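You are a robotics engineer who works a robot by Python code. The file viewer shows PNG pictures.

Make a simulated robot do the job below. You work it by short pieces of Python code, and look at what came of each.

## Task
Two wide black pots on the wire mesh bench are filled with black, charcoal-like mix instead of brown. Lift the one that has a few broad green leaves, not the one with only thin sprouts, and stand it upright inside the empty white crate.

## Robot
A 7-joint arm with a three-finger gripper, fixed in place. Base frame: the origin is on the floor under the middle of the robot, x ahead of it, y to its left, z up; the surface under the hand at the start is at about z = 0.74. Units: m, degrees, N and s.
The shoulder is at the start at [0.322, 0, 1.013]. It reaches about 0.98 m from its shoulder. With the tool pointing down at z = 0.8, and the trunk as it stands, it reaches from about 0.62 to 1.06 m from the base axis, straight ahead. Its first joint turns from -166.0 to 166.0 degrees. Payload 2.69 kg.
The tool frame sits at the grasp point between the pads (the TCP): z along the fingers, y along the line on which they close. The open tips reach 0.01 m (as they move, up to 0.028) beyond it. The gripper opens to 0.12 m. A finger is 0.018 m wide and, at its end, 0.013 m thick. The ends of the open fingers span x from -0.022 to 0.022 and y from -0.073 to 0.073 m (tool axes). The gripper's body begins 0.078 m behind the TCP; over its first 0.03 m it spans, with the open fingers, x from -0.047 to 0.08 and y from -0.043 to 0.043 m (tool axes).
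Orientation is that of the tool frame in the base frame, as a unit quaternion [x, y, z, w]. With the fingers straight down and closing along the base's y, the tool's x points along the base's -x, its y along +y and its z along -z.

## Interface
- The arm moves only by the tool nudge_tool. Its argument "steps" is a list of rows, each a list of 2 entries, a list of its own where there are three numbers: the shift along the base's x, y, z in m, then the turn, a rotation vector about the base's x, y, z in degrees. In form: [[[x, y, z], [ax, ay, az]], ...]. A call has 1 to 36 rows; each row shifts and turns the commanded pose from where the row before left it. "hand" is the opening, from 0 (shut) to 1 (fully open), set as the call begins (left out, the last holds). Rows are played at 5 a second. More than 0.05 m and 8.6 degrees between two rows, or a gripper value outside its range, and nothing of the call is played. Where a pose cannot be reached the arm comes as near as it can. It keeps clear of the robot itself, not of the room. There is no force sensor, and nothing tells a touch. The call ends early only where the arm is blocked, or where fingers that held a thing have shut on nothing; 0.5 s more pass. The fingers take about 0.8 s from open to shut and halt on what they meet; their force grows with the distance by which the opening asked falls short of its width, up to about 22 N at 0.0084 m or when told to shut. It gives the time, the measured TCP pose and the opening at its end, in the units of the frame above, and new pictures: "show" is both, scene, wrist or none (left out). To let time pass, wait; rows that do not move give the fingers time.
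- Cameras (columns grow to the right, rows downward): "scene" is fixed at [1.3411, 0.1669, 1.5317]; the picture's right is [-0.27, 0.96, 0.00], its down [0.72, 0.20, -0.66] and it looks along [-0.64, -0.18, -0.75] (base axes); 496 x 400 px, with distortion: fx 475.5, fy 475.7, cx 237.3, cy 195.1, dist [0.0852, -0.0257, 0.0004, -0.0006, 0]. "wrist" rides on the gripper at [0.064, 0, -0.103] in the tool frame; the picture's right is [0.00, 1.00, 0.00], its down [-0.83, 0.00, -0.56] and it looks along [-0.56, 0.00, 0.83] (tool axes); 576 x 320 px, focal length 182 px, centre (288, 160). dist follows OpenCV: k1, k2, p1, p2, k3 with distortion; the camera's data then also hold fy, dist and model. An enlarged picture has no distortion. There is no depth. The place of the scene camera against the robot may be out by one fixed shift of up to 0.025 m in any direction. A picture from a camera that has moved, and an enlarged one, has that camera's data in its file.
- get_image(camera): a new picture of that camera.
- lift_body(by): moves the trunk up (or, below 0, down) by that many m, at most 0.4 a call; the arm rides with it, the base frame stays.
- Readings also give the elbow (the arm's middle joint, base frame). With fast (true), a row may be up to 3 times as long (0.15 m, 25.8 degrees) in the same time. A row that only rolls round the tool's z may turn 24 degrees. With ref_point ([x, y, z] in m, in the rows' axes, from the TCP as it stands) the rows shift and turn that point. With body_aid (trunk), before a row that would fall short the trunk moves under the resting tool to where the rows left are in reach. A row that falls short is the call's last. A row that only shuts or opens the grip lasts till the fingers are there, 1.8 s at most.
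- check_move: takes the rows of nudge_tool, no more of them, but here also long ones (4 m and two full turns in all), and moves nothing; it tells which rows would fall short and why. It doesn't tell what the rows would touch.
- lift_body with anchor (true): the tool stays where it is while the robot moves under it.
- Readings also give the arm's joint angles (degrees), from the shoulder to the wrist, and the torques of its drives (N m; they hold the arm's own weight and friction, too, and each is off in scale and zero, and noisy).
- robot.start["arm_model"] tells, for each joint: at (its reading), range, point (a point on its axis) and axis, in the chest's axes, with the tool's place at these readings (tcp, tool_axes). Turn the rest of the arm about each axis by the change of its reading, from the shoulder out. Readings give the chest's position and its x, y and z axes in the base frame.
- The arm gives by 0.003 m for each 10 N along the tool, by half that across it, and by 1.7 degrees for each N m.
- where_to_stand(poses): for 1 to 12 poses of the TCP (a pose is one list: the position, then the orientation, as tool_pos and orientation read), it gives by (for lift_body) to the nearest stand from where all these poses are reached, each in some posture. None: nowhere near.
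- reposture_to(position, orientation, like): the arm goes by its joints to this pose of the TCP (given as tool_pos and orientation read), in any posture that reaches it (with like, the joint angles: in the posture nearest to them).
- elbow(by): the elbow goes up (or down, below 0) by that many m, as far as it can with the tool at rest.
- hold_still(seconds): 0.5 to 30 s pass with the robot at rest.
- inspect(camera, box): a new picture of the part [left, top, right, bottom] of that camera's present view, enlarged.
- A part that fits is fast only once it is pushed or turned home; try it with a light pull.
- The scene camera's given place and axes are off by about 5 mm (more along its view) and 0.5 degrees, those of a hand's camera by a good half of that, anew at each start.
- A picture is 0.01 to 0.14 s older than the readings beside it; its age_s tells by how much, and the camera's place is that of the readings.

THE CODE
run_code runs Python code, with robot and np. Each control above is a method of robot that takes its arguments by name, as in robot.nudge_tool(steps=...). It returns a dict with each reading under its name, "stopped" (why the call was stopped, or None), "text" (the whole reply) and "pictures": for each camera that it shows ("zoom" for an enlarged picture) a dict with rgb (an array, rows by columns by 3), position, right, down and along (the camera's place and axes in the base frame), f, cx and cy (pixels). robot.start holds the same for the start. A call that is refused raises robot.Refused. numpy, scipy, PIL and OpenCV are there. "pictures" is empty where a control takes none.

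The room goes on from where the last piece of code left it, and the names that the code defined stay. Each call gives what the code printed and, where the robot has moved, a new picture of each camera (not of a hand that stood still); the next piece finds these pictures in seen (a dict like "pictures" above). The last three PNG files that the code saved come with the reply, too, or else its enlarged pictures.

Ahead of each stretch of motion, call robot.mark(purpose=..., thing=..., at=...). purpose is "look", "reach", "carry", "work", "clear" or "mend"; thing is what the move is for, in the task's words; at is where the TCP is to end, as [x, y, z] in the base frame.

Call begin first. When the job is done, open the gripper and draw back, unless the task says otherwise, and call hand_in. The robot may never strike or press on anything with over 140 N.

Request:
begin()

```text
The code runs in /workdir/runs/start0.
time_s: 0.0
tool_pos: [0.6668, 0.2294, 0.9834]
orientation: [0.0, 1.0, 0.0, -0.001]
width: 0.12
joint angles: [-26.9, 10.4, 7.6, 115.4, -1.7, 54.3, 35.3]
joint torques: [-0.01, -12.4, -1.63, -7.95, -0.13, -0.13, -0.21]
elbow: [0.4154, 0.0534, 1.392]
trunk travel left (down, up): [-0.309, 0.276]
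chest position: [0.3224, 0.001, 1.0116]
chest axes: [[1.0, -0.0002, -0.001], [0.0002, 1.0, -0.0006], [0.001, 0.0006, 1.0]]
at 0 s; pictures: scene, wrist
```

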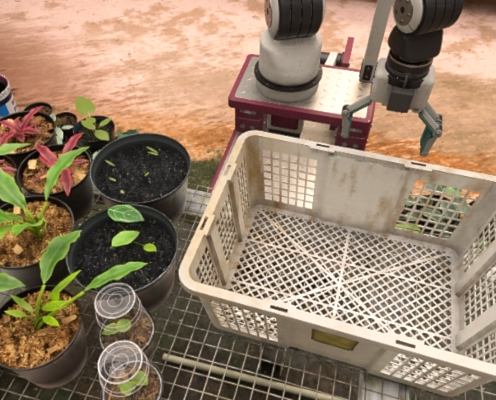

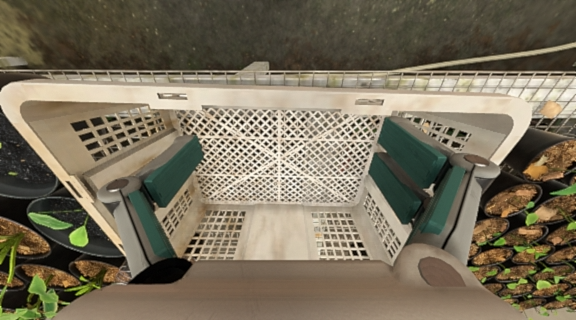

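```python
from PIL import Image
import cv2
print(robot.start.keys())
for k,v in robot.start.items():
    if k not in('pictures',): print(k, v)
for c,p in robot.start['pictures'].items():
    print(c,{k:v for k,v in p.items() if k!='rgb'})
S0=robot.start['pictures']['scene'];W0=robot.start['pictures']['wrist']
Image.fromarray(S0['rgb']).resize((1488,1200),Image.LANCZOS).save('s.png')
Image.fromarray(W0['rgb']).resize((1728,960),Image.LANCZOS).save('w.png')
z=robot.inspect(camera='scene',box=[50,170,210,330]);Z1=z['pictures']['zoom']
print({k:v for k,v in Z1.items() if k!='rgb'},Z1['rgb'].shape)
Image.fromarray(Z1['rgb']).save('z.png')
```

```text
dict_keys(['stopped', 'text', 'time_s', 'tool_pos', 'orientation', 'width', 'joint angles', 'joint torques', 'elbow', 'trunk travel left (down, up)', 'chest position', 'chest axes', 'pictures', 'arm_model'])
stopped None
text time_s: 0.0
tool_pos: [0.6668, 0.2294, 0.9834]
orientation: [0.0, 1.0, 0.0, -0.001]
width: 0.12
joint angles: [-26.9, 10.4, 7.6, 115.4, -1.7, 54.3, 35.3]
joint torques: [-0.01, -12.4, -1.63, -7.95, -0.13, -0.13, -0.21]
elbow: [0.4154, 0.0534, 1.392]
trunk travel left (down, up): [-0.309, 0.276]
chest position: [0.3224, 0.001, 1.0116]
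chest axes: [[1.0, -0.0002, -0.001], [0.0002, 1.0, -0.0006], [0.001, 0.0006, 1.0]]
time_s 0.0
tool_pos [0.6668, 0.2294, 0.9834]
orientation [0.0, 1.0, 0.0, -0.001]
width 0.12
joint angles [-26.9, 10.4, 7.6, 115.4, -1.7, 54.3, 35.3]
joint torques [-0.01, -12.4, -1.63, -7.95, -0.13, -0.13, -0.21]
elbow [0.4154, 0.0534, 1.392]
trunk travel left (down, up) [-0.309, 0.276]
chest position [0.3224, 0.001, 1.0116]
chest axes [[1.0, -0.0002, -0.001], [0.0002, 1.0, -0.0006], [0.001, 0.0006, 1.0]]
arm_model {'at': [-26.88, 10.35, 7.58, 115.44, -1.67, 54.31, 35.32], 'range': [[-164.0, 164.0], [-84.0, 118.0], [-147.0, 147.0], [2.0, 147.0], [-164.0, 164.0], [-115.0, 115.0], [-172.0, 172.0]], 'point': [[-0.0009, -0.0005, -0.1562], [-0.001, -0.0006, 0.0016], [0.0177, 0.0089, 0.1173], [0.0927, 0.0526, 0.3807], [0.1854, 0.1169, 0.3471], [0.3423, 0.228, 0.2094], [0.3424, 0.2281, 0.1394]], 'axis': [[0.001, 0.0006, -1.0], [-0.4521, 0.892, 0.0], [0.1593, 0.0807, 0.9839], [-0.5639, 0.8255, 0.0236], [0.6634, 0.4698, -0.5824], [-0.578, 0.8161, -0.0001], [0.0011, 0.0006, -1.0]], 'slides': [False, False, False, False, False, False, False], 'tcp': [0.3426, 0.2282, -0.026], 'tool_axes': [[-1.0, 0.0002, -0.0011], [0.0002, 1.0, 0.0006], [0.0011, 0.0006, -1.0]]}
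scene {'position': array([1.3411, 0.1669, 1.5317]), 'right': array([-0.2652,  0.9642,  0.    ]), 'down': array([ 0.7235,  0.199 , -0.661 ]), 'along': array([-0.6374, -0.1753, -0.7504]), 'f': 475.5, 'cx': 237.3, 'cy': 195.1, 'fy': 475.7, 'dist': array([ 0.0852, -0.0257,  0.0004, -0.0006,  0.    ]), 'model': 'radial', 'age_s': 0.086}
wrist {'position': array([0.6016, 0.2298, 1.0864]), 'right': array([-4.1e-03,  1.0e+00, -8.0e-04]), 'down': array([0.8318, 0.0039, 0.5551]), 'along': array([ 0.5551,  0.0016, -0.8318]), 'f': 181.6, 'cx': 288.0, 'cy': 160.0, 'age_s': 0.027}
{'position': array([1.3411, 0.1669, 1.5317]), 'right': array([-0.2652,  0.9642,  0.    ]), 'down': array([ 0.7235,  0.199 , -0.661 ]), 'along': array([-0.6374, -0.1753, -0.7504]), 'f': 1179.4, 'cx': 510.8, 'cy': 62.1, 'age_s': 0.086} (394, 496, 3)
at 0 s; pictures: s.png, w.png, z.png
```

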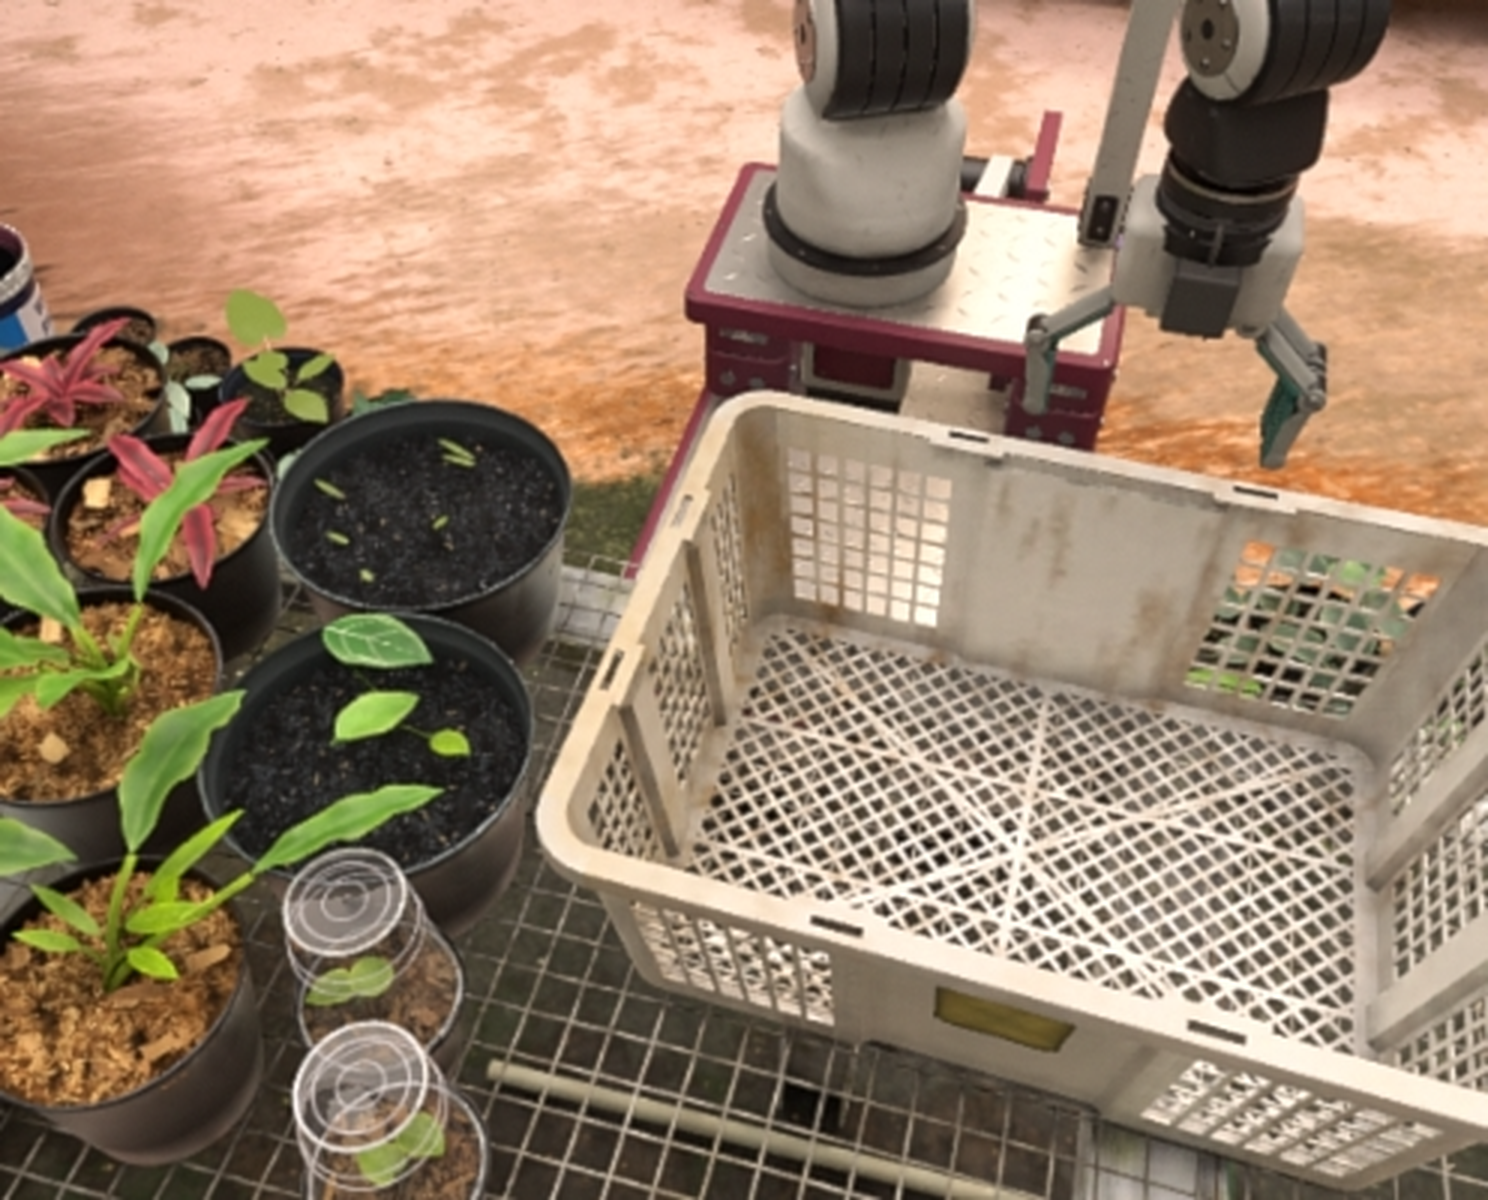

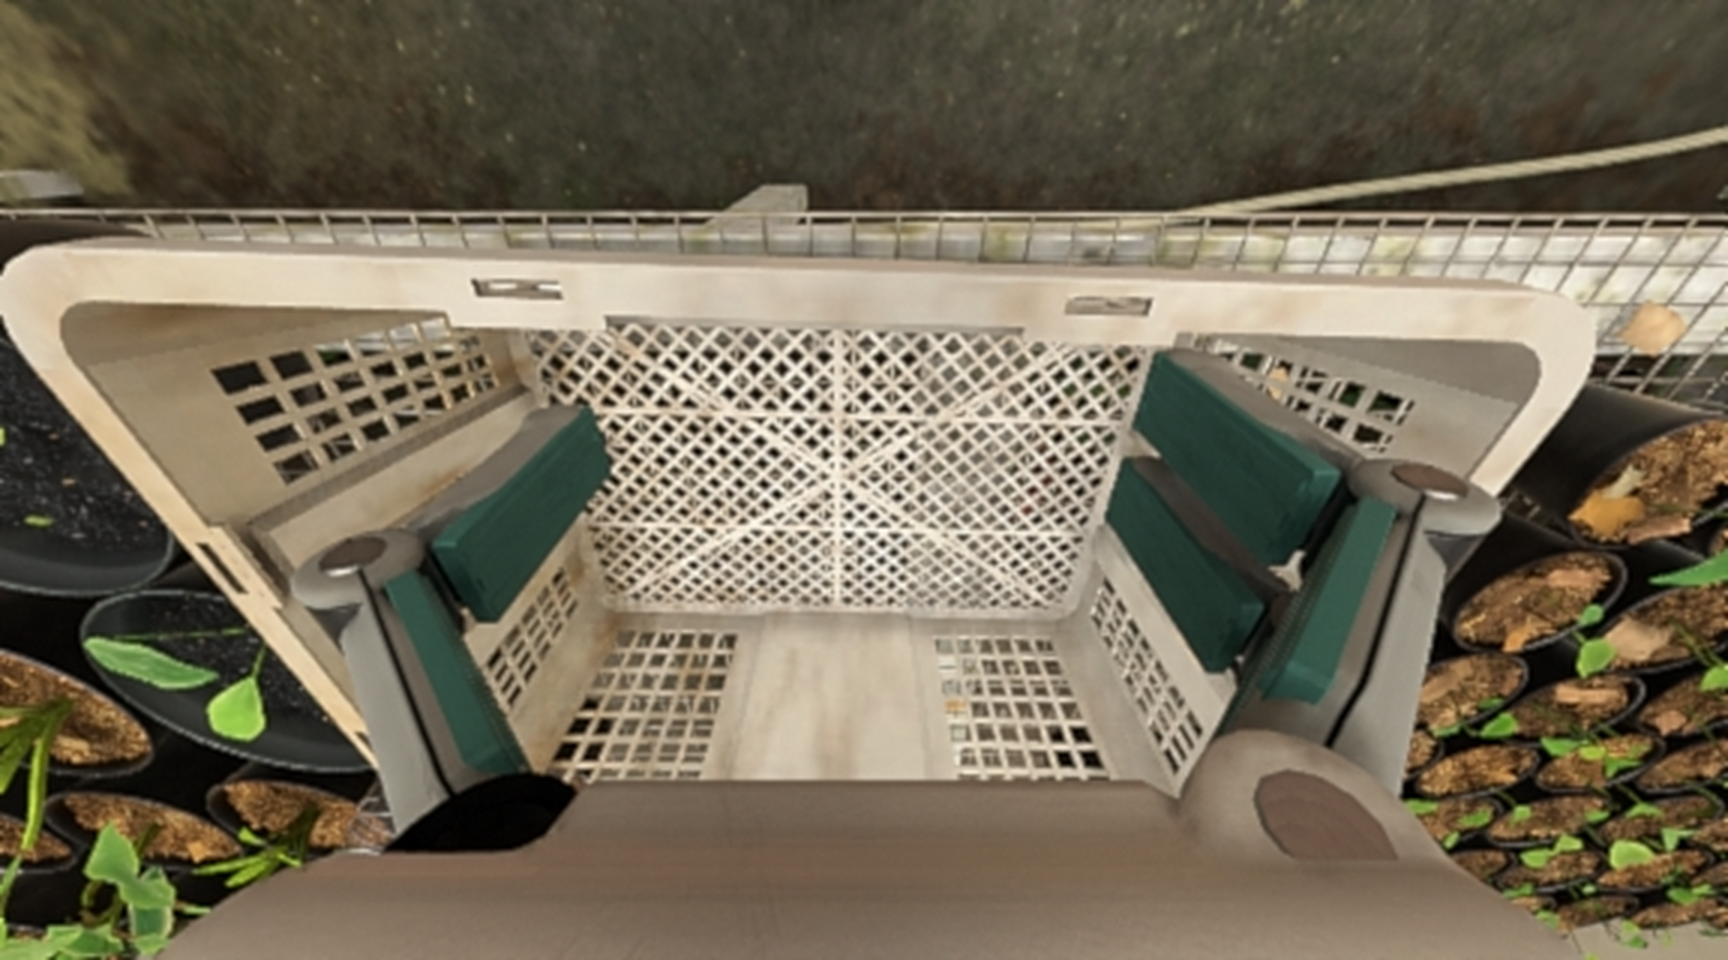

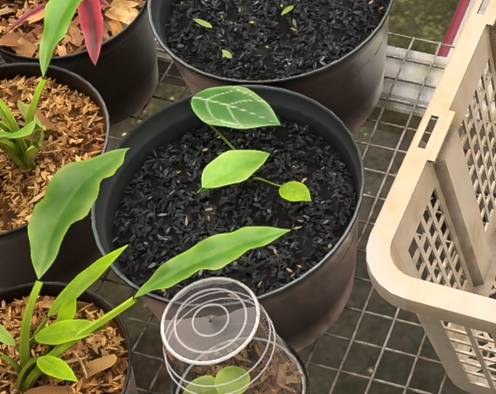

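```python
def zoom(cam,box,name,sc=2.5):
    z=robot.inspect(camera=cam,box=box)['pictures']['zoom']
    h,w=z['rgb'].shape[:2]
    Image.fromarray(z['rgb']).resize((int(w*sc),int(h*sc)),Image.LANCZOS).save(name)
    print(name,{k:v for k,v in z.items() if k in('f','cx','cy')},(w,h))
    return z
ZA=zoom('scene',[58,195,188,310],'a.png',2)
ZB=zoom('wrist',[10,185,145,270],'b.png',2)
ZC=zoom('scene',[320,60,460,170],'c.png',2)
```

```text
a.png {'f': 1639.7, 'cx': 637.8, 'cy': 0.5} (496, 394)
b.png {'f': 683.6, 'cx': 1080.5, 'cy': -94.1} (576, 320)
c.png {'f': 1716.0, 'cx': -295.6, 'cy': 483.3} (496, 394)
at 0 s; pictures: a.png, b.png, c.png
```

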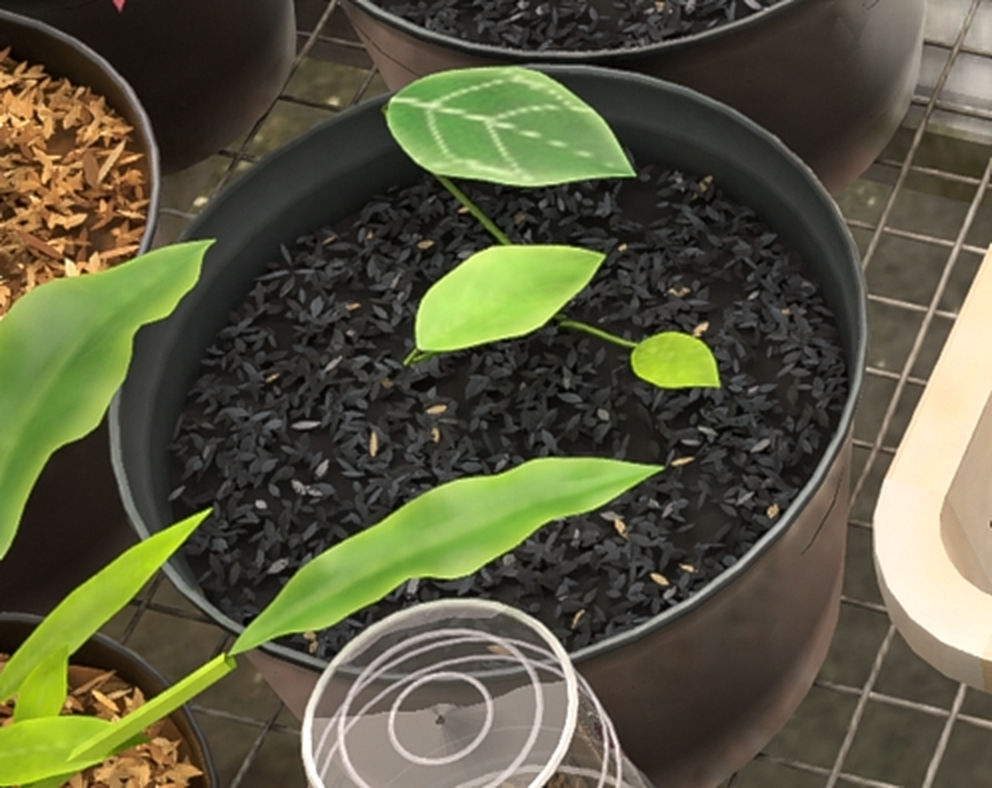

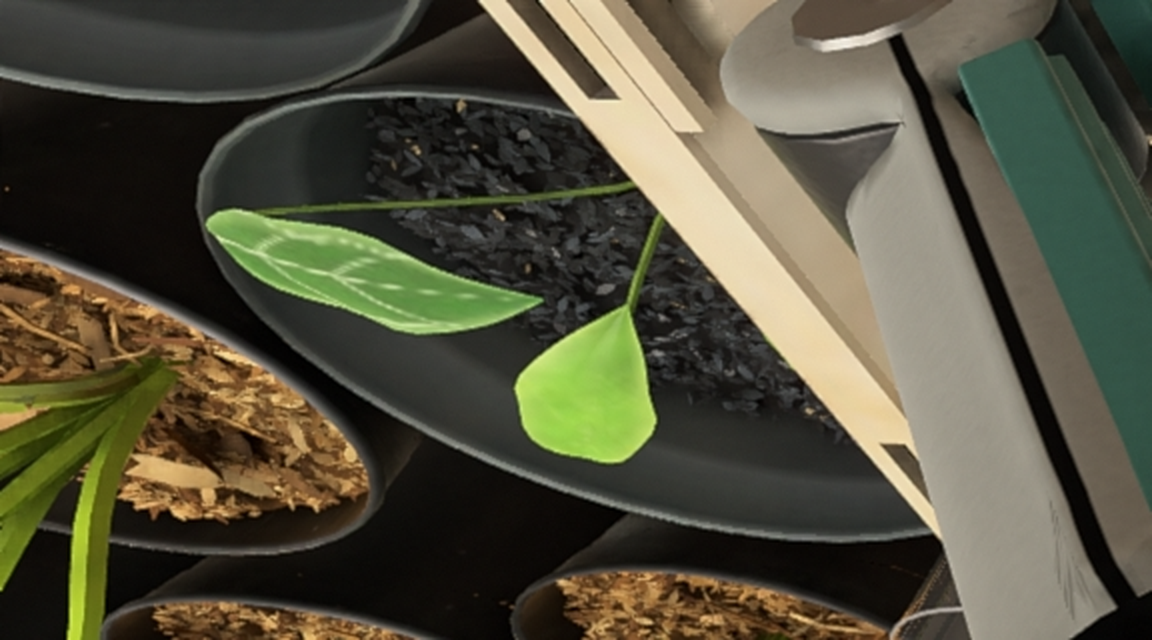

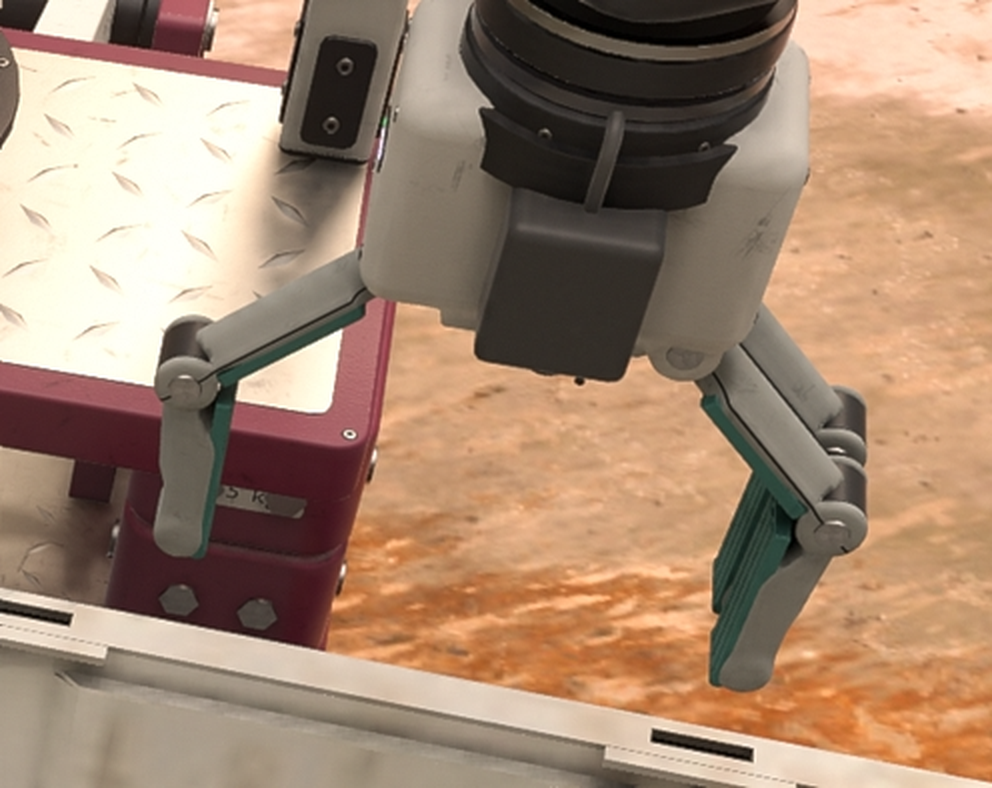

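```python
from scipy.optimize import least_squares
from scipy.spatial.transform import Rotation as Rot
def ray(p,u,v,sc=1):
    u=(u+.5)/sc-.5; v=(v+.5)/sc-.5
    if 'dist' in p:
        K=np.array([[p['f'],0,p['cx']],[0,p['fy'],p['cy']],[0,0,1]])
        x,y=cv2.undistortPoints(np.array([[[u,v]]],float),K,np.array(p['dist']))[0,0]
    else: x,y=(u-p['cx'])/p['f'],(v-p['cy'])/p['f']
    d=p['along']+x*p['right']+y*p['down']
    return np.array(p['position']),d/np.linalg.norm(d)
def atz(p,u,v,z,sc=1,sh=0):
    o,d=ray(p,u,v,sc);o=o+sh;return o+d*(z-o[2])/d[2]
def proj(p,P,sh=0):
    q=np.atleast_2d(P)-p['position']-sh
    x=q@p['right']/(q@p['along']);y=q@p['down']/(q@p['along'])
    if 'dist' in p:
        k1,k2,p1,p2,k3=p['dist'];r=x*x+y*y;g=1+k1*r+k2*r*r
        x,y=x*g+2*p1*x*y+p2*(r+2*x*x),y*g+p1*(r+2*y*y)+2*p2*x*y
    return np.c_[p['cx']+p['f']*x,p['cy']+p.get('fy',p['f'])*y]
def tri(rs):
    A=sum(np.eye(3)-np.outer(d,d) for o,d in rs);b=sum((np.eye(3)-np.outer(d,d))@o for o,d in rs)
    P=np.linalg.solve(A,b);return P,[np.linalg.norm(np.cross(P-o,d)) for o,d in rs]
np.set_printoptions(precision=4,suppress=True)
ra=[(545,66),(640,76),(720,108),(790,158),(838,215),(862,285),(862,360),(843,435),(800,505),(740,570),(660,622),(580,655),(300,660),(240,632),(170,575),(130,510),(113,440),(190,230),(250,175),(320,125),(380,100)]
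rb=[(560,105),(470,95),(380,92),(300,98),(240,125),(205,165),(200,200),(215,255),(260,315),(330,375),(420,430),(520,474),(620,505),(720,527),(820,538),(920,533)]
def fitc(p,pts,z,sc,sh=0):
    P=np.array([atz(p,u,v,z,sc,sh) for u,v in pts])
    r=least_squares(lambda c:np.hypot(P[:,0]-c[0],P[:,1]-c[1])-c[2],[*P[:,:2].mean(0),.1])
    return r.x,np.std(r.fun)
for z in(.80,.82,.84,.86,.88):
    print(z,fitc(ZA,ra,z,2),fitc(ZB,rb,z,2))
print('leaf tip',tri([ray(ZA,635,176,2),ray(ZB,543,300,2)]))
print('leaf base',tri([ray(ZA,386,105,2),ray(ZB,207,220,2)]))
print('slotL',tri([ray(S0,968,436,3),ray(W0,517,288,3)]))
print('slotR',tri([ray(S0,1255,492,3),ray(W0,1108,305,3)]))
print('slot side',tri([ray(S0,683,511,3),ray(W0,222,567,3)]))
print('floor centre',tri([ray(S0,1023,850,3),ray(W0,838,475,3)]))
T=np.array(robot.start['tool_pos'])
print(proj(ZC,[T+[0,-.0665,-.01],T+[.013,.0665,-.01],T+[.022,.0665,-.01],T+[.009,-.0665,-.01]])*2)
```

```text
0.8 (array([ 0.8982, -0.1754,  0.1007]), np.float64(0.0004466433122335434)) (array([ 1.0147, -0.2838,  0.1221]), np.float64(0.0009533150629565857))
0.82 (array([ 0.9103, -0.1661,  0.098 ]), np.float64(0.00043443493961542966)) (array([ 0.9858, -0.2479,  0.1136]), np.float64(0.0008867427820238616))
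0.84 (array([ 0.9224, -0.1567,  0.0952]), np.float64(0.0004222265669973286)) (array([ 0.957 , -0.2121,  0.1051]), np.float64(0.0008201705010911334))
0.86 (array([ 0.9345, -0.1473,  0.0925]), np.float64(0.0004100181943792124)) (array([ 0.9282, -0.1762,  0.0966]), np.float64(0.0007535982201584083))
0.88 (array([ 0.9466, -0.138 ,  0.0897]), np.float64(0.00039780982176109515)) (array([ 0.8993, -0.1403,  0.088 ]), np.float64(0.0006870259392256824))
leaf tip (array([ 0.8774, -0.1364,  0.8796]), [np.float64(0.010953686870477982), np.float64(0.010953686870477956)])
leaf base (array([ 0.8632, -0.2148,  0.8682]), [np.float64(0.01177937395923385), np.float64(0.01177937395923371)])
slotL (array([0.6472, 0.1364, 0.918 ]), [np.float64(0.010181463233938204), np.float64(0.01018146323393824)])
slotR (array([0.6518, 0.3149, 0.9075]), [np.float64(0.0056336309725343), np.float64(0.0056336309725343505)])
slot side (array([ 0.7562, -0.0184,  0.9188]), [np.float64(0.010746896323448748), np.float64(0.010746896323448591)])
floor centre (array([0.8292, 0.22  , 0.739 ]), [np.float64(0.010157934466067362), np.float64(0.010157934466067428)])
[[115.7161 483.3202]
 [666.7016 615.1813]
 [665.5005 640.2167]
 [110.8137 506.5213]]
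at 0 s; pictures: none, as the robot has not moved
```

```python
ZD=zoom('scene',[300,120,440,230],'a.png',2)
ZE=zoom('wrist',[145,60,405,210],'b.png',2.5)
ZF=zoom('scene',[260,225,430,360],'c.png',2)
```

```text
a.png {'f': 1710.8, 'cx': -224.3, 'cy': 269.0} (496, 394)
b.png {'f': 387.4, 'cx': 315.7, 'cy': 213.3} (576, 320)
c.png {'f': 1402.2, 'cx': -65.8, 'cy': -86.9} (496, 394)
at 0 s; pictures: a.png, b.png, c.png
```

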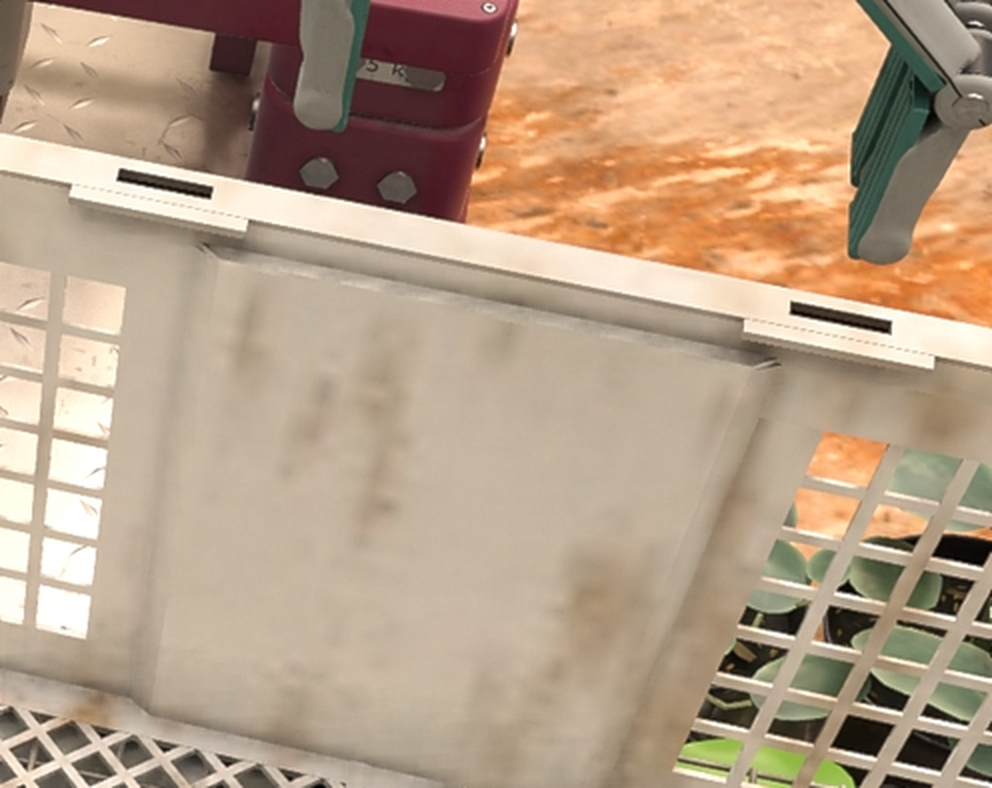

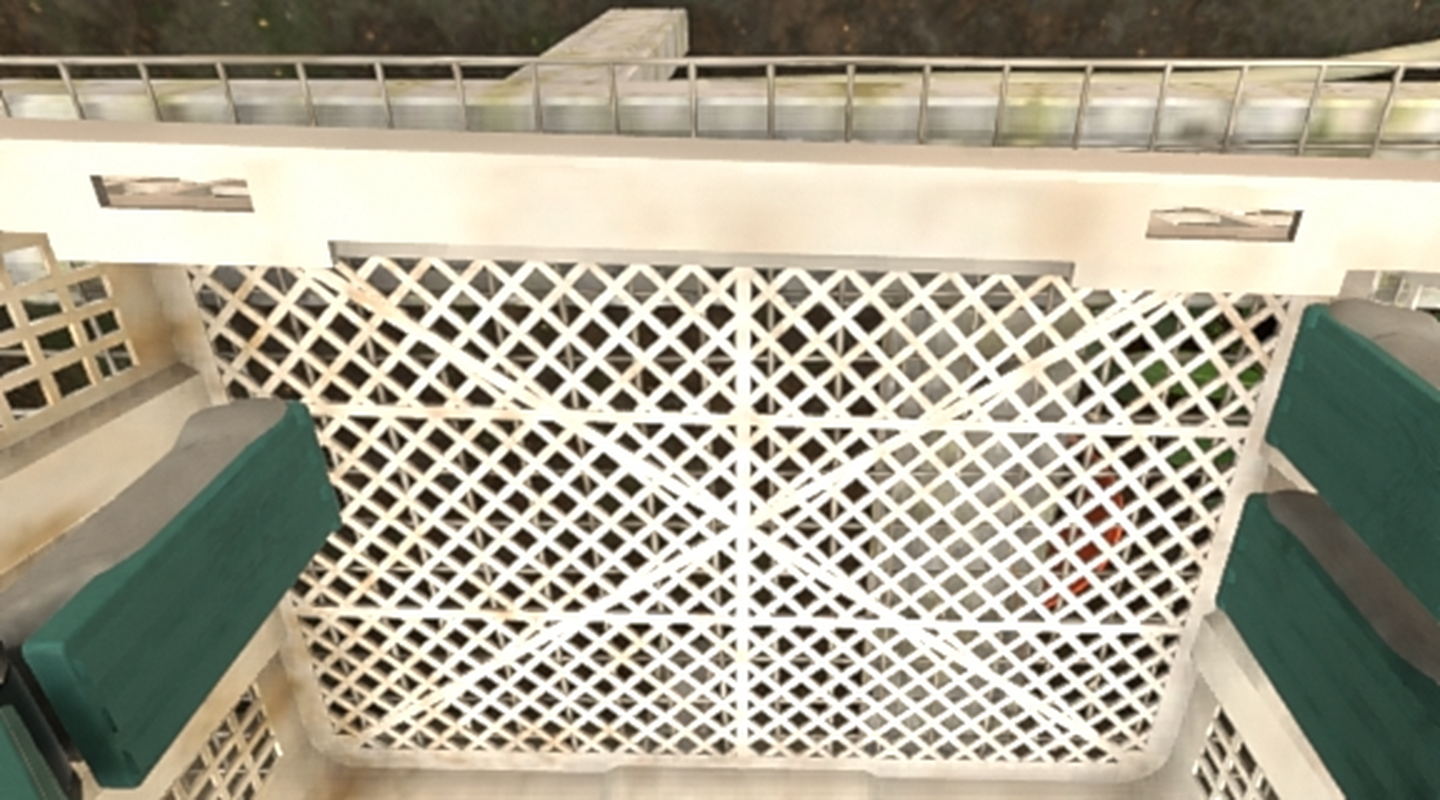

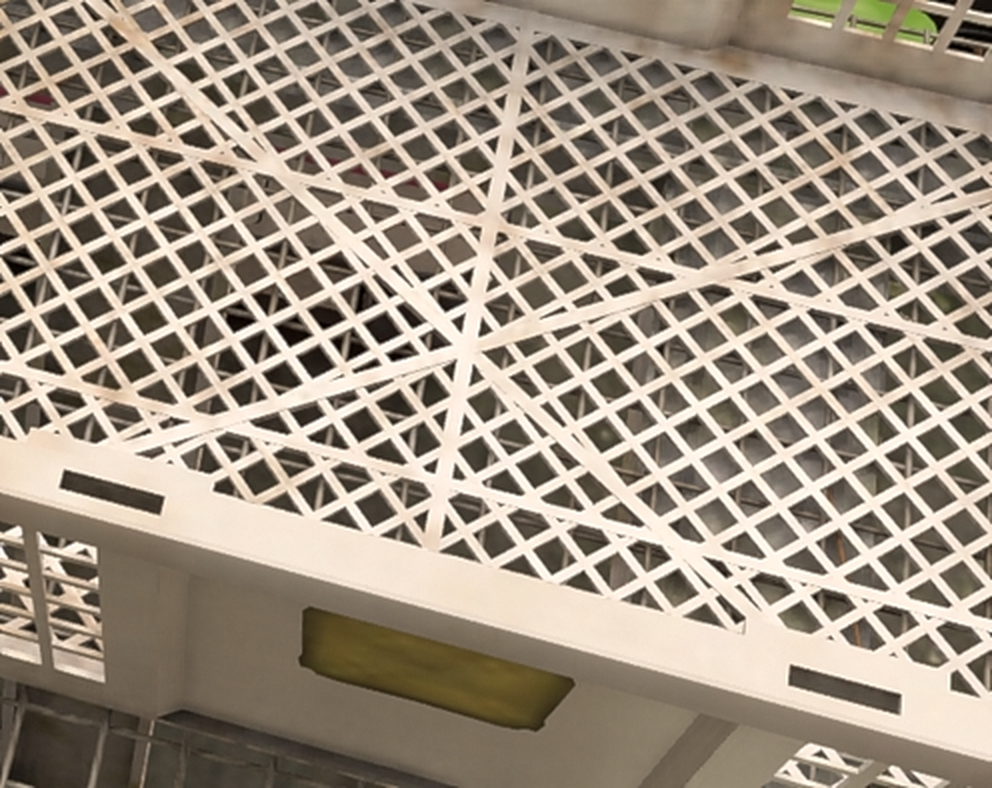

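```python
cor=[((ZD,165,183,2),(ZE,174,194,2.5)),((ZD,841,318,2),(ZE,1223,224,2.5)),((ZF,467,348,2),(ZE,742,524,2.5)),((ZF,492,223,2),(ZE,742,422,2.5)),((ZF,441,481,2),(ZE,741,620,2.5)),((ZF,277,168,2),(ZE,555,415,2.5)),((ZF,706,276,2),(ZE,925,426,2.5)),((ZA,635,176,2),(ZB,543,300,2)),((ZA,386,105,2),(ZB,207,220,2))]
def adj(p,sh,rv):
    q=dict(p);R=Rot.from_rotvec(rv).as_matrix()
    q['position']=p['position']+sh
    for k in('right','down','along'):q[k]=R@p[k]
    return q
def res(x,pr=False):
    s=lambda p:adj(p,x[0:3],x[3:6]);w=lambda p:adj(p,x[6:9],x[9:12])
    r=[];Ps=[]
    for a,b in cor:
        r1=ray(s(a[0]),*a[1:]);r2=ray(w(b[0]),*b[1:])
        n=np.cross(r1[1],r2[1]);n/=np.linalg.norm(n)
        r.append((r1[0]-r2[0])@n/.001);Ps.append(tri([r1,r2])[0])
    Ps=np.array(Ps)
    r.append((Ps[0,2]-Ps[1,2])/.001);r+=list((Ps[2:7,2]-Ps[2:7,2].mean())/.001)
    for P,uv in[(T+[.009,-.06,-.01],(205,557)),(T+[.022,.06,-.01],(712,683))]:
        o,d=ray(s(ZC),*uv,2);r+=list(np.cross(P-o,d)/.002)
    cx,cy,cz,R=x[12:16]
    for p,pts in((s(ZA),ra),(w(ZB),rb)):
        for u,v in pts:
            P=atz(p,u,v,cz,2);r.append((np.hypot(P[0]-cx,P[1]-cy)-R)/.0015)
    r+=list(x[0:3]/.015)+list(x[3:6]/.007)+list(x[6:9]/.003)+list(x[9:12]/.004)
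    if pr:print(Ps);print(np.round(r,1))
    return np.array(r)
sol=least_squares(res,np.r_[np.zeros(12),.92,-.17,.86,.095]);X=sol.x;print(X);res(X,True)
sc_=lambda p:adj(p,X[0:3],X[3:6])
```

```text
[-0.0044 -0.0147  0.0115 -0.0039 -0.0033  0.002   0.0018 -0.0016 -0.0029
  0.0038  0.0032 -0.0002  0.9246 -0.1721  0.8574  0.0945]
[[ 0.6453  0.1272  0.919 ]
 [ 0.6498  0.3021  0.9185]
 [ 0.826   0.2098  0.7401]
 [ 0.7768  0.2112  0.7423]
 [ 0.8768  0.2082  0.7411]
 [ 0.774   0.1378  0.7422]
 [ 0.7786  0.2829  0.7418]
 [ 0.8771 -0.1498  0.8785]
 [ 0.8632 -0.2298  0.8665]]
[ 0.  -0.2  0.  -0.3  0.1  0.5  0.5  0.6 -1.2  0.5 -1.4  0.8 -0.4  0.7
  0.3 -0.   0.3  0.   0.4  0.3 -0.4  0.4  0.3 -0.5 -0.7  0.  -0.1 -0.2
  0.2 -0.   0.3 -0.1 -0.3 -0.1 -0.2 -0.1 -0.   0.1 -0.  -0.5  0.2 -0.2
  1.  -0.1 -0.2  0.5  0.1 -0.1 -0.4 -0.3 -0.2  0.3  0.7  0.4 -0.3 -0.3
  0.1  0.5 -0.3 -1.   0.8 -0.6 -0.5  0.3  0.6 -0.5 -1.   1.   0.8 -0. ]
at 0 s; pictures: none, as the robot has not moved
```

```python
S=sc_(S0);A=sc_(ZA)
print('crate outer rim')
for uv in[(745,393),(715,415),(630,610),(540,805),(545,850),(580,880),(1000,985),(1480,1125),(1480,530)]:print(uv,atz(S,*uv,.919,3))
print('crate floor')
for uv in[(775,628),(690,860),(1360,765),(1350,1030)]:print(uv,atz(S,*uv,.741,3))
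other=[(430,400),(500,412),(555,455),(571,500),(550,555),(480,597),(400,610),(320,592),(275,535),(290,470),(350,420)]
print('other',fitc(S,other,.857,3))
soil=[(172,500),(185,400),(230,310),(290,245),(370,200),(650,168),(710,180),(770,230),(820,295),(845,370)]
for z in(.81,.82,.825,.83,.84):
    P=np.array([atz(A,*uv,z,2) for uv in soil]);print(z,np.hypot(P[:,0]-X[12],P[:,1]-X[13]))
bot=[(838,620),(815,680),(770,745),(720,785)]
for z in(.73,.74,.75):
    P=np.array([atz(A,*uv,z,2) for uv in bot]);print(z,np.hypot(P[:,0]-X[12],P[:,1]-X[13]))
ZG=zoom('scene',[60,260,200,400],'a.png',2)
ZH=zoom('scene',[130,180,230,300],'b.png',2)
ZI=zoom('wrist',[0,220,180,320],'c.png',2)
```

```text
crate outer rim
(745, 393) [ 0.641  -0.0217  0.919 ]
(715, 415) [ 0.6669 -0.0351  0.919 ]
(630, 610) [ 0.8398 -0.0379  0.919 ]
(540, 805) [ 0.9766 -0.0425  0.919 ]
(545, 850) [ 1.0006 -0.031   0.919 ]
(580, 880) [ 1.0119 -0.0086  0.919 ]
(1000, 985) [1.0116 0.1972 0.919 ]
(1480, 1125) [1.018  0.4005 0.919 ]
(1480, 530) [0.6486 0.4266 0.919 ]
crate floor
(775, 628) [0.6867 0.0151 0.741 ]
(690, 860) [0.8874 0.0086 0.741 ]
(1360, 765) [0.6984 0.4163 0.741 ]
(1350, 1030) [0.8906 0.406  0.741 ]
other (array([ 0.7338, -0.2206,  0.0989]), np.float64(0.0017774814645479036))
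0.81 [0.0922 0.0964 0.1008 0.1038 0.1031 0.0991 0.1001 0.094  0.0899 0.0866]
0.82 [0.0895 0.0913 0.094  0.096  0.0947 0.092  0.0939 0.0894 0.0873 0.0863]
0.825 [0.0883 0.089  0.0907 0.0921 0.0905 0.0885 0.0908 0.0872 0.0863 0.0863]
0.83 [0.0873 0.0867 0.0874 0.0882 0.0863 0.0851 0.0879 0.0852 0.0854 0.0865]
0.84 [0.0858 0.0826 0.0812 0.0806 0.0779 0.0784 0.0823 0.0816 0.0841 0.0874]
0.73 [0.0746 0.0732 0.0728 0.0717]
0.74 [0.0767 0.0767 0.0774 0.077 ]
0.75 [0.0791 0.0804 0.0822 0.0823]
a.png {'f': 1361.3, 'cx': 550.8, 'cy': -183.2} (496, 394)
b.png {'f': 1568.8, 'cx': 436.0, 'cy': 49.7} (496, 394)
c.png {'f': 581.0, 'cx': 921.6, 'cy': -192.0} (576, 320)
at 0 s; pictures: a.png, b.png, c.png
```

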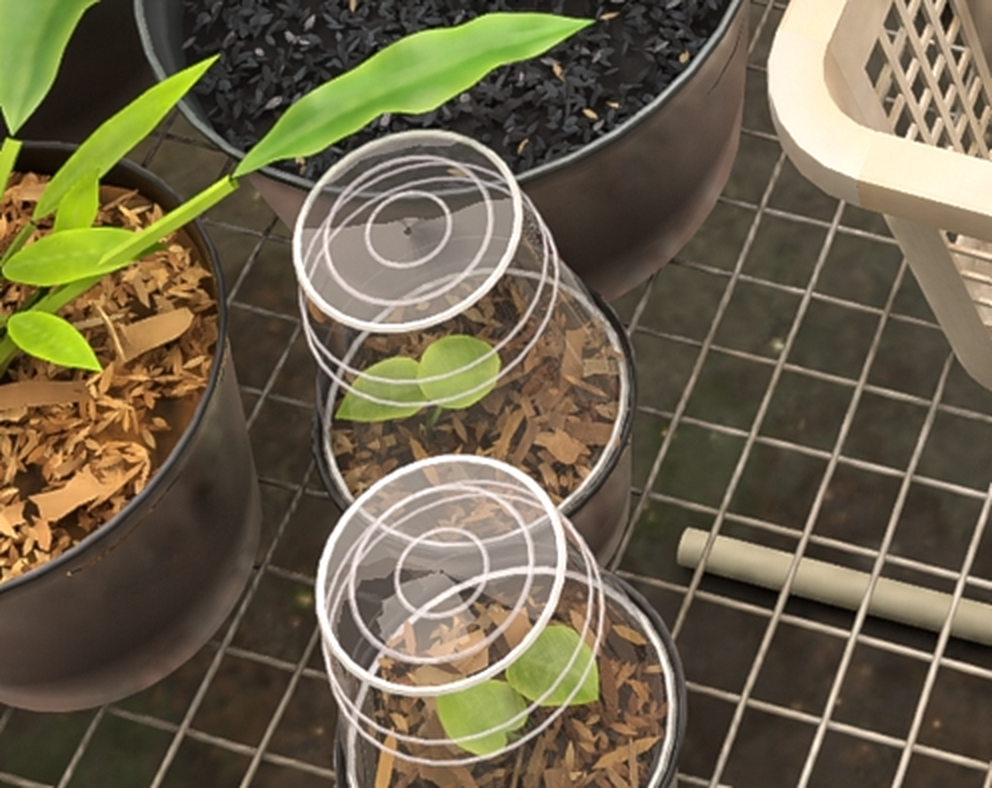

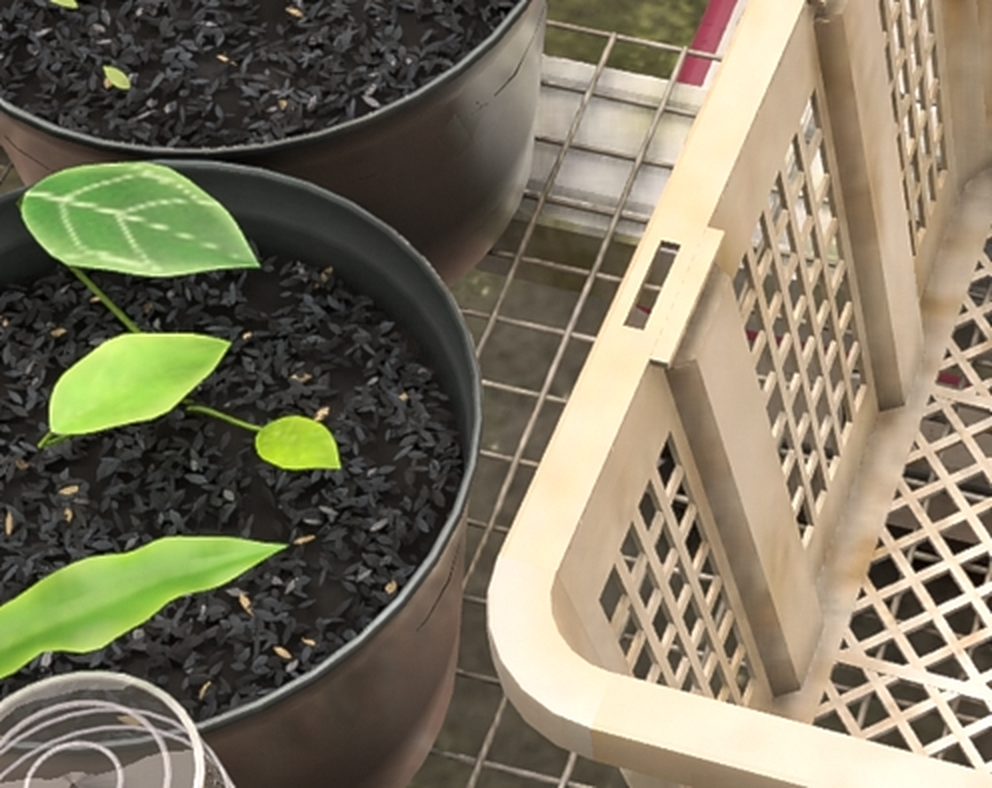

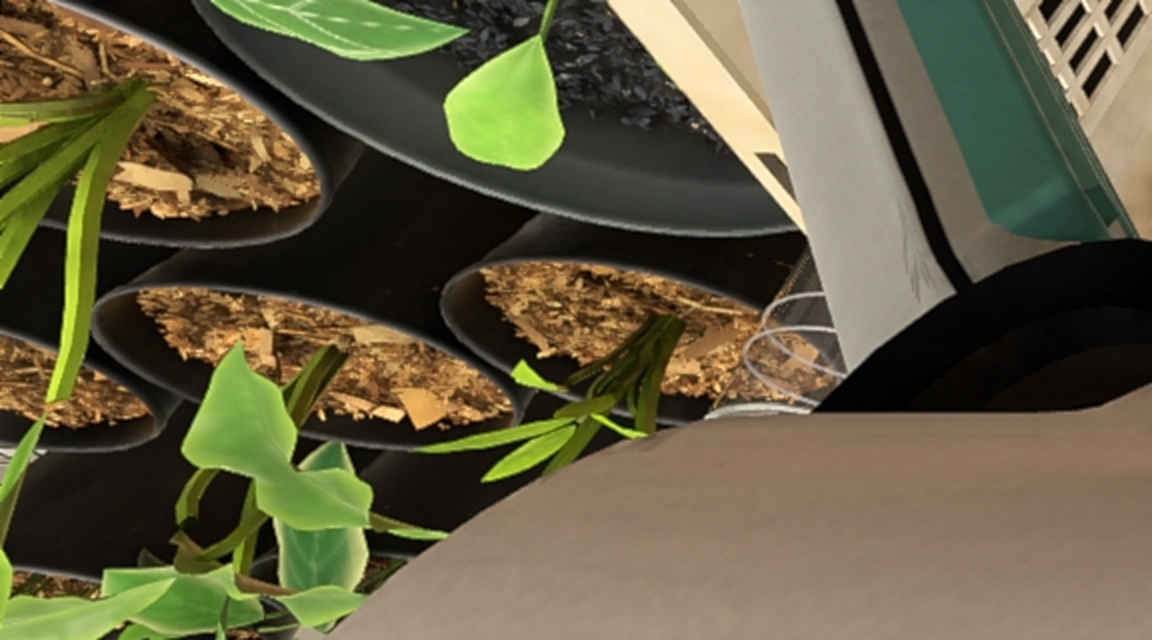

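```python
C=X[12:15].copy()
def toolR(th,tilt):
    th,t=np.radians([th,tilt]);u=np.array([np.cos(th),np.sin(th),0]);ez=np.array([0,0,1.])
    z=-np.cos(t)*ez-np.sin(t)*u;y=np.cos(t)*u-np.sin(t)*ez
    return Rot.from_matrix(np.c_[np.cross(y,z),y,z])
TH=130;U=np.array([np.cos(np.radians(TH)),np.sin(np.radians(TH)),0])
RG=toolR(TH,8);G=C+.093*U+[0,0,.003];PRE=G-.10*RG.as_matrix()[:,2]
cur=[np.array(robot.start['tool_pos']),Rot.from_quat(robot.start['orientation'])]
def rows_of(poses):
    p,R=cur;out=[]
    for q,Q in poses:
        out.append([list(map(float,q-p)),list(map(float,(Q*R.inv()).as_rotvec(degrees=True)))]);p,R=q,Q
    return out
PL=np.array([.826,.21,.865])+.093*U
print(G,PRE,PL)
print(robot.check_move(steps=rows_of([(PRE,RG),(G,RG),(G+[0,0,.24],RG),(PL+[0,0,.24],RG),(PL,RG)]))['text'])
for z in(.84,.85,.86,.87):print('small leaf tip',atz(A,718,385,z,2))
for z in(.9,.95,1.0):print('long leaf tip',atz(A,663,467,z,2),'base',atz(A,232,652,z,2),'cup top',atz(A,440,718,z,2))
```

```text
[ 0.8649 -0.1009  0.8604] [ 0.8559 -0.0902  0.9594] [0.7662 0.2812 0.865 ]
every row is in reach
small leaf tip [ 0.9085 -0.1199  0.84  ]
small leaf tip [ 0.9146 -0.116   0.85  ]
small leaf tip [ 0.9207 -0.1121  0.86  ]
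small leaf tip [ 0.9268 -0.1082  0.87  ]
long leaf tip [ 0.9699 -0.1003  0.9   ] base [ 1.0406 -0.1742  0.9   ] cup top [ 1.0434 -0.1224  0.9   ]
long leaf tip [ 0.9984 -0.0807  0.95  ] base [ 1.0636 -0.1488  0.95  ] cup top [ 1.0662 -0.1011  0.95  ]
long leaf tip [ 1.0269 -0.0611  1.    ] base [ 1.0866 -0.1234  1.    ] cup top [ 1.089  -0.0797  1.    ]
at 0 s; pictures: scene, wrist
```

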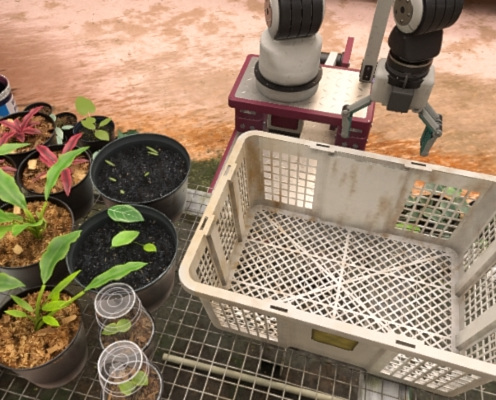

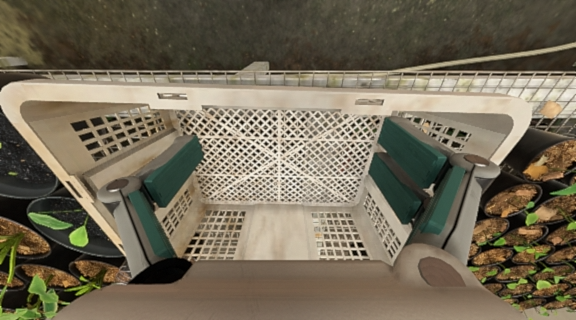

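```python
TH=135;U=np.array([np.cos(np.radians(TH)),np.sin(np.radians(TH)),0])
RG=toolR(TH,8);G=C+.093*U+[0,0,.003];PRE=G-.085*RG.as_matrix()[:,2]
from scipy.special import comb
def path(ctrl,R1,n):
    P=np.array([cur[0]]+list(ctrl));k=len(P)-1;R0=cur[1];rv=(R1*R0.inv()).as_rotvec()
    t=np.linspace(0,1,400);B=sum(comb(k,i)*np.outer(t**i*(1-t)**(k-i),P[i]) for i in range(k+1))
    L=np.r_[0,np.cumsum(np.linalg.norm(np.diff(B,axis=0),axis=1))];L=L/L[-1] if L[-1]>1e-9 else t
    out=[]
    for i in range(1,n+1):
        s=.5-.5*np.cos(np.pi*i/n)
        out.append((np.array([np.interp(s,L,B[:,j]) for j in range(3)]),Rot.from_rotvec(rv*s)*R0))
    return out
def go(poses,**kw):
    r=robot.nudge_tool(steps=rows_of(poses),**kw);print(r['text'])
    if r['stopped']:cur[:]=[np.array(r['tool_pos']),Rot.from_quat(r['orientation'])]
    else:cur[:]=list(poses[-1])
    return r
ps=path([[.80,.0,1.01],PRE+[0,.003,.07],PRE],RG,16)
print(np.array([p for p,_ in ps]))
robot.mark(purpose='reach',thing='black pot with broad green leaves',at=G.tolist())
r=go(ps,hand=.32)
```

```text
[[ 0.6687  0.2261  0.9838]
 [ 0.6745  0.2162  0.9849]
 [ 0.6838  0.2001  0.9868]
 [ 0.6963  0.1785  0.9892]
 [ 0.7115  0.1521  0.992 ]
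 [ 0.7288  0.1219  0.995 ]
 [ 0.7476  0.0892  0.9978]
 [ 0.767   0.055   1.0001]
 [ 0.7863  0.0207  1.0013]
 [ 0.8048 -0.0123  1.0007]
 [ 0.8216 -0.0427  0.9971]
 [ 0.8356 -0.0686  0.9892]
 [ 0.8454 -0.0871  0.9756]
 [ 0.8496 -0.0956  0.9597]
 [ 0.8505 -0.0977  0.9485]
 [ 0.8505 -0.098   0.9446]]
time_s: 4.2
tool_pos: [0.8486, -0.0995, 0.947]
orientation: [-0.381, 0.922, -0.065, 0.029]
width: 0.0384
joint angles: [8.5, 25.2, -0.2, 100.2, -6.2, 48.0, -49.8]
joint torques: [0.33, -16.6, -2.05, -8.14, -0.15, -0.23, -0.18]
elbow: [0.5224, -0.0276, 1.3522]
joints allow a turn about the tool's z of: [280.0, -170.0]
trunk travel left (down, up): [-0.309, 0.276]
chest position: [0.3225, 0.0005, 1.0116]
chest axes: [[1.0, 0.0, -0.0011], [0.0, 1.0, 0.0], [0.0011, 0.0, 1.0]]
at 4 s; pictures: scene, wrist
```

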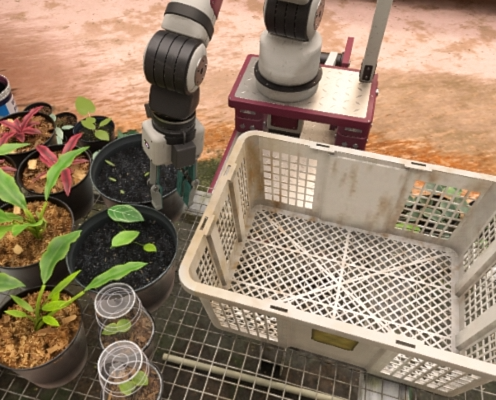

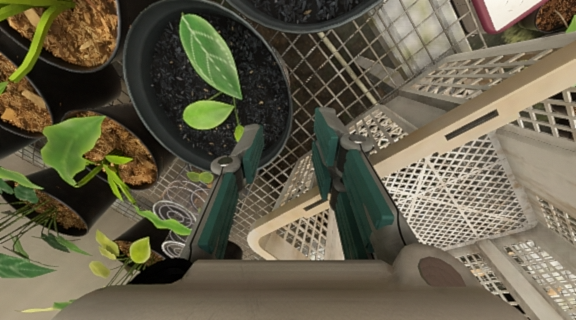

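```python
W1=seen['wrist'];S1=seen['scene']
def circ(c,R,n=72):
    a=np.linspace(0,2*np.pi,n,endpoint=False);return np.c_[c[0]+R*np.cos(a),c[1]+R*np.sin(a),np.full(n,c[2])]
def over(p,sets,name,sc=2.5):
    h,w=p['rgb'].shape[:2]
    im=np.array(Image.fromarray(p['rgb']).resize((int(w*sc),int(h*sc)),Image.LANCZOS))
    for P,col in sets:
        for u,v in (proj(p,P)+.5)*sc-.5:cv2.circle(im,(int(round(u)),int(round(v))),2,col,-1)
    Image.fromarray(im).save(name)
ZJ=zoom('wrist',[100,0,340,180],'a.png')
over(ZJ,[(circ(C,X[15]),(255,0,0)),(circ([C[0],C[1],.83],.087),(0,255,255))],'a.png')
ZK=zoom('scene',[110,130,230,250],'b.png',2)
Tm=np.array(r['tool_pos']);Rm=Rot.from_quat(r['orientation'])
over(sc_(ZK),[(Tm+Rm.apply([[0,0,0],[-.009,-.019,.027],[.009,-.019,.027],[-.022,.019,.027],[.022,.019,.027]]),(255,0,0))],'b.png',2)
ZL=zoom('wrist',[80,150,280,270],'c.png',2)
```

```text
a.png {'f': 322.8, 'cx': 408.9, 'cy': 284.4} (576, 320)
b.png {'f': 1565.5, 'cx': 468.1, 'cy': 213.8} (496, 394)
c.png {'f': 484.2, 'cx': 576.0, 'cy': 26.7} (576, 320)
at 4 s; pictures: a.png, b.png, c.png
```

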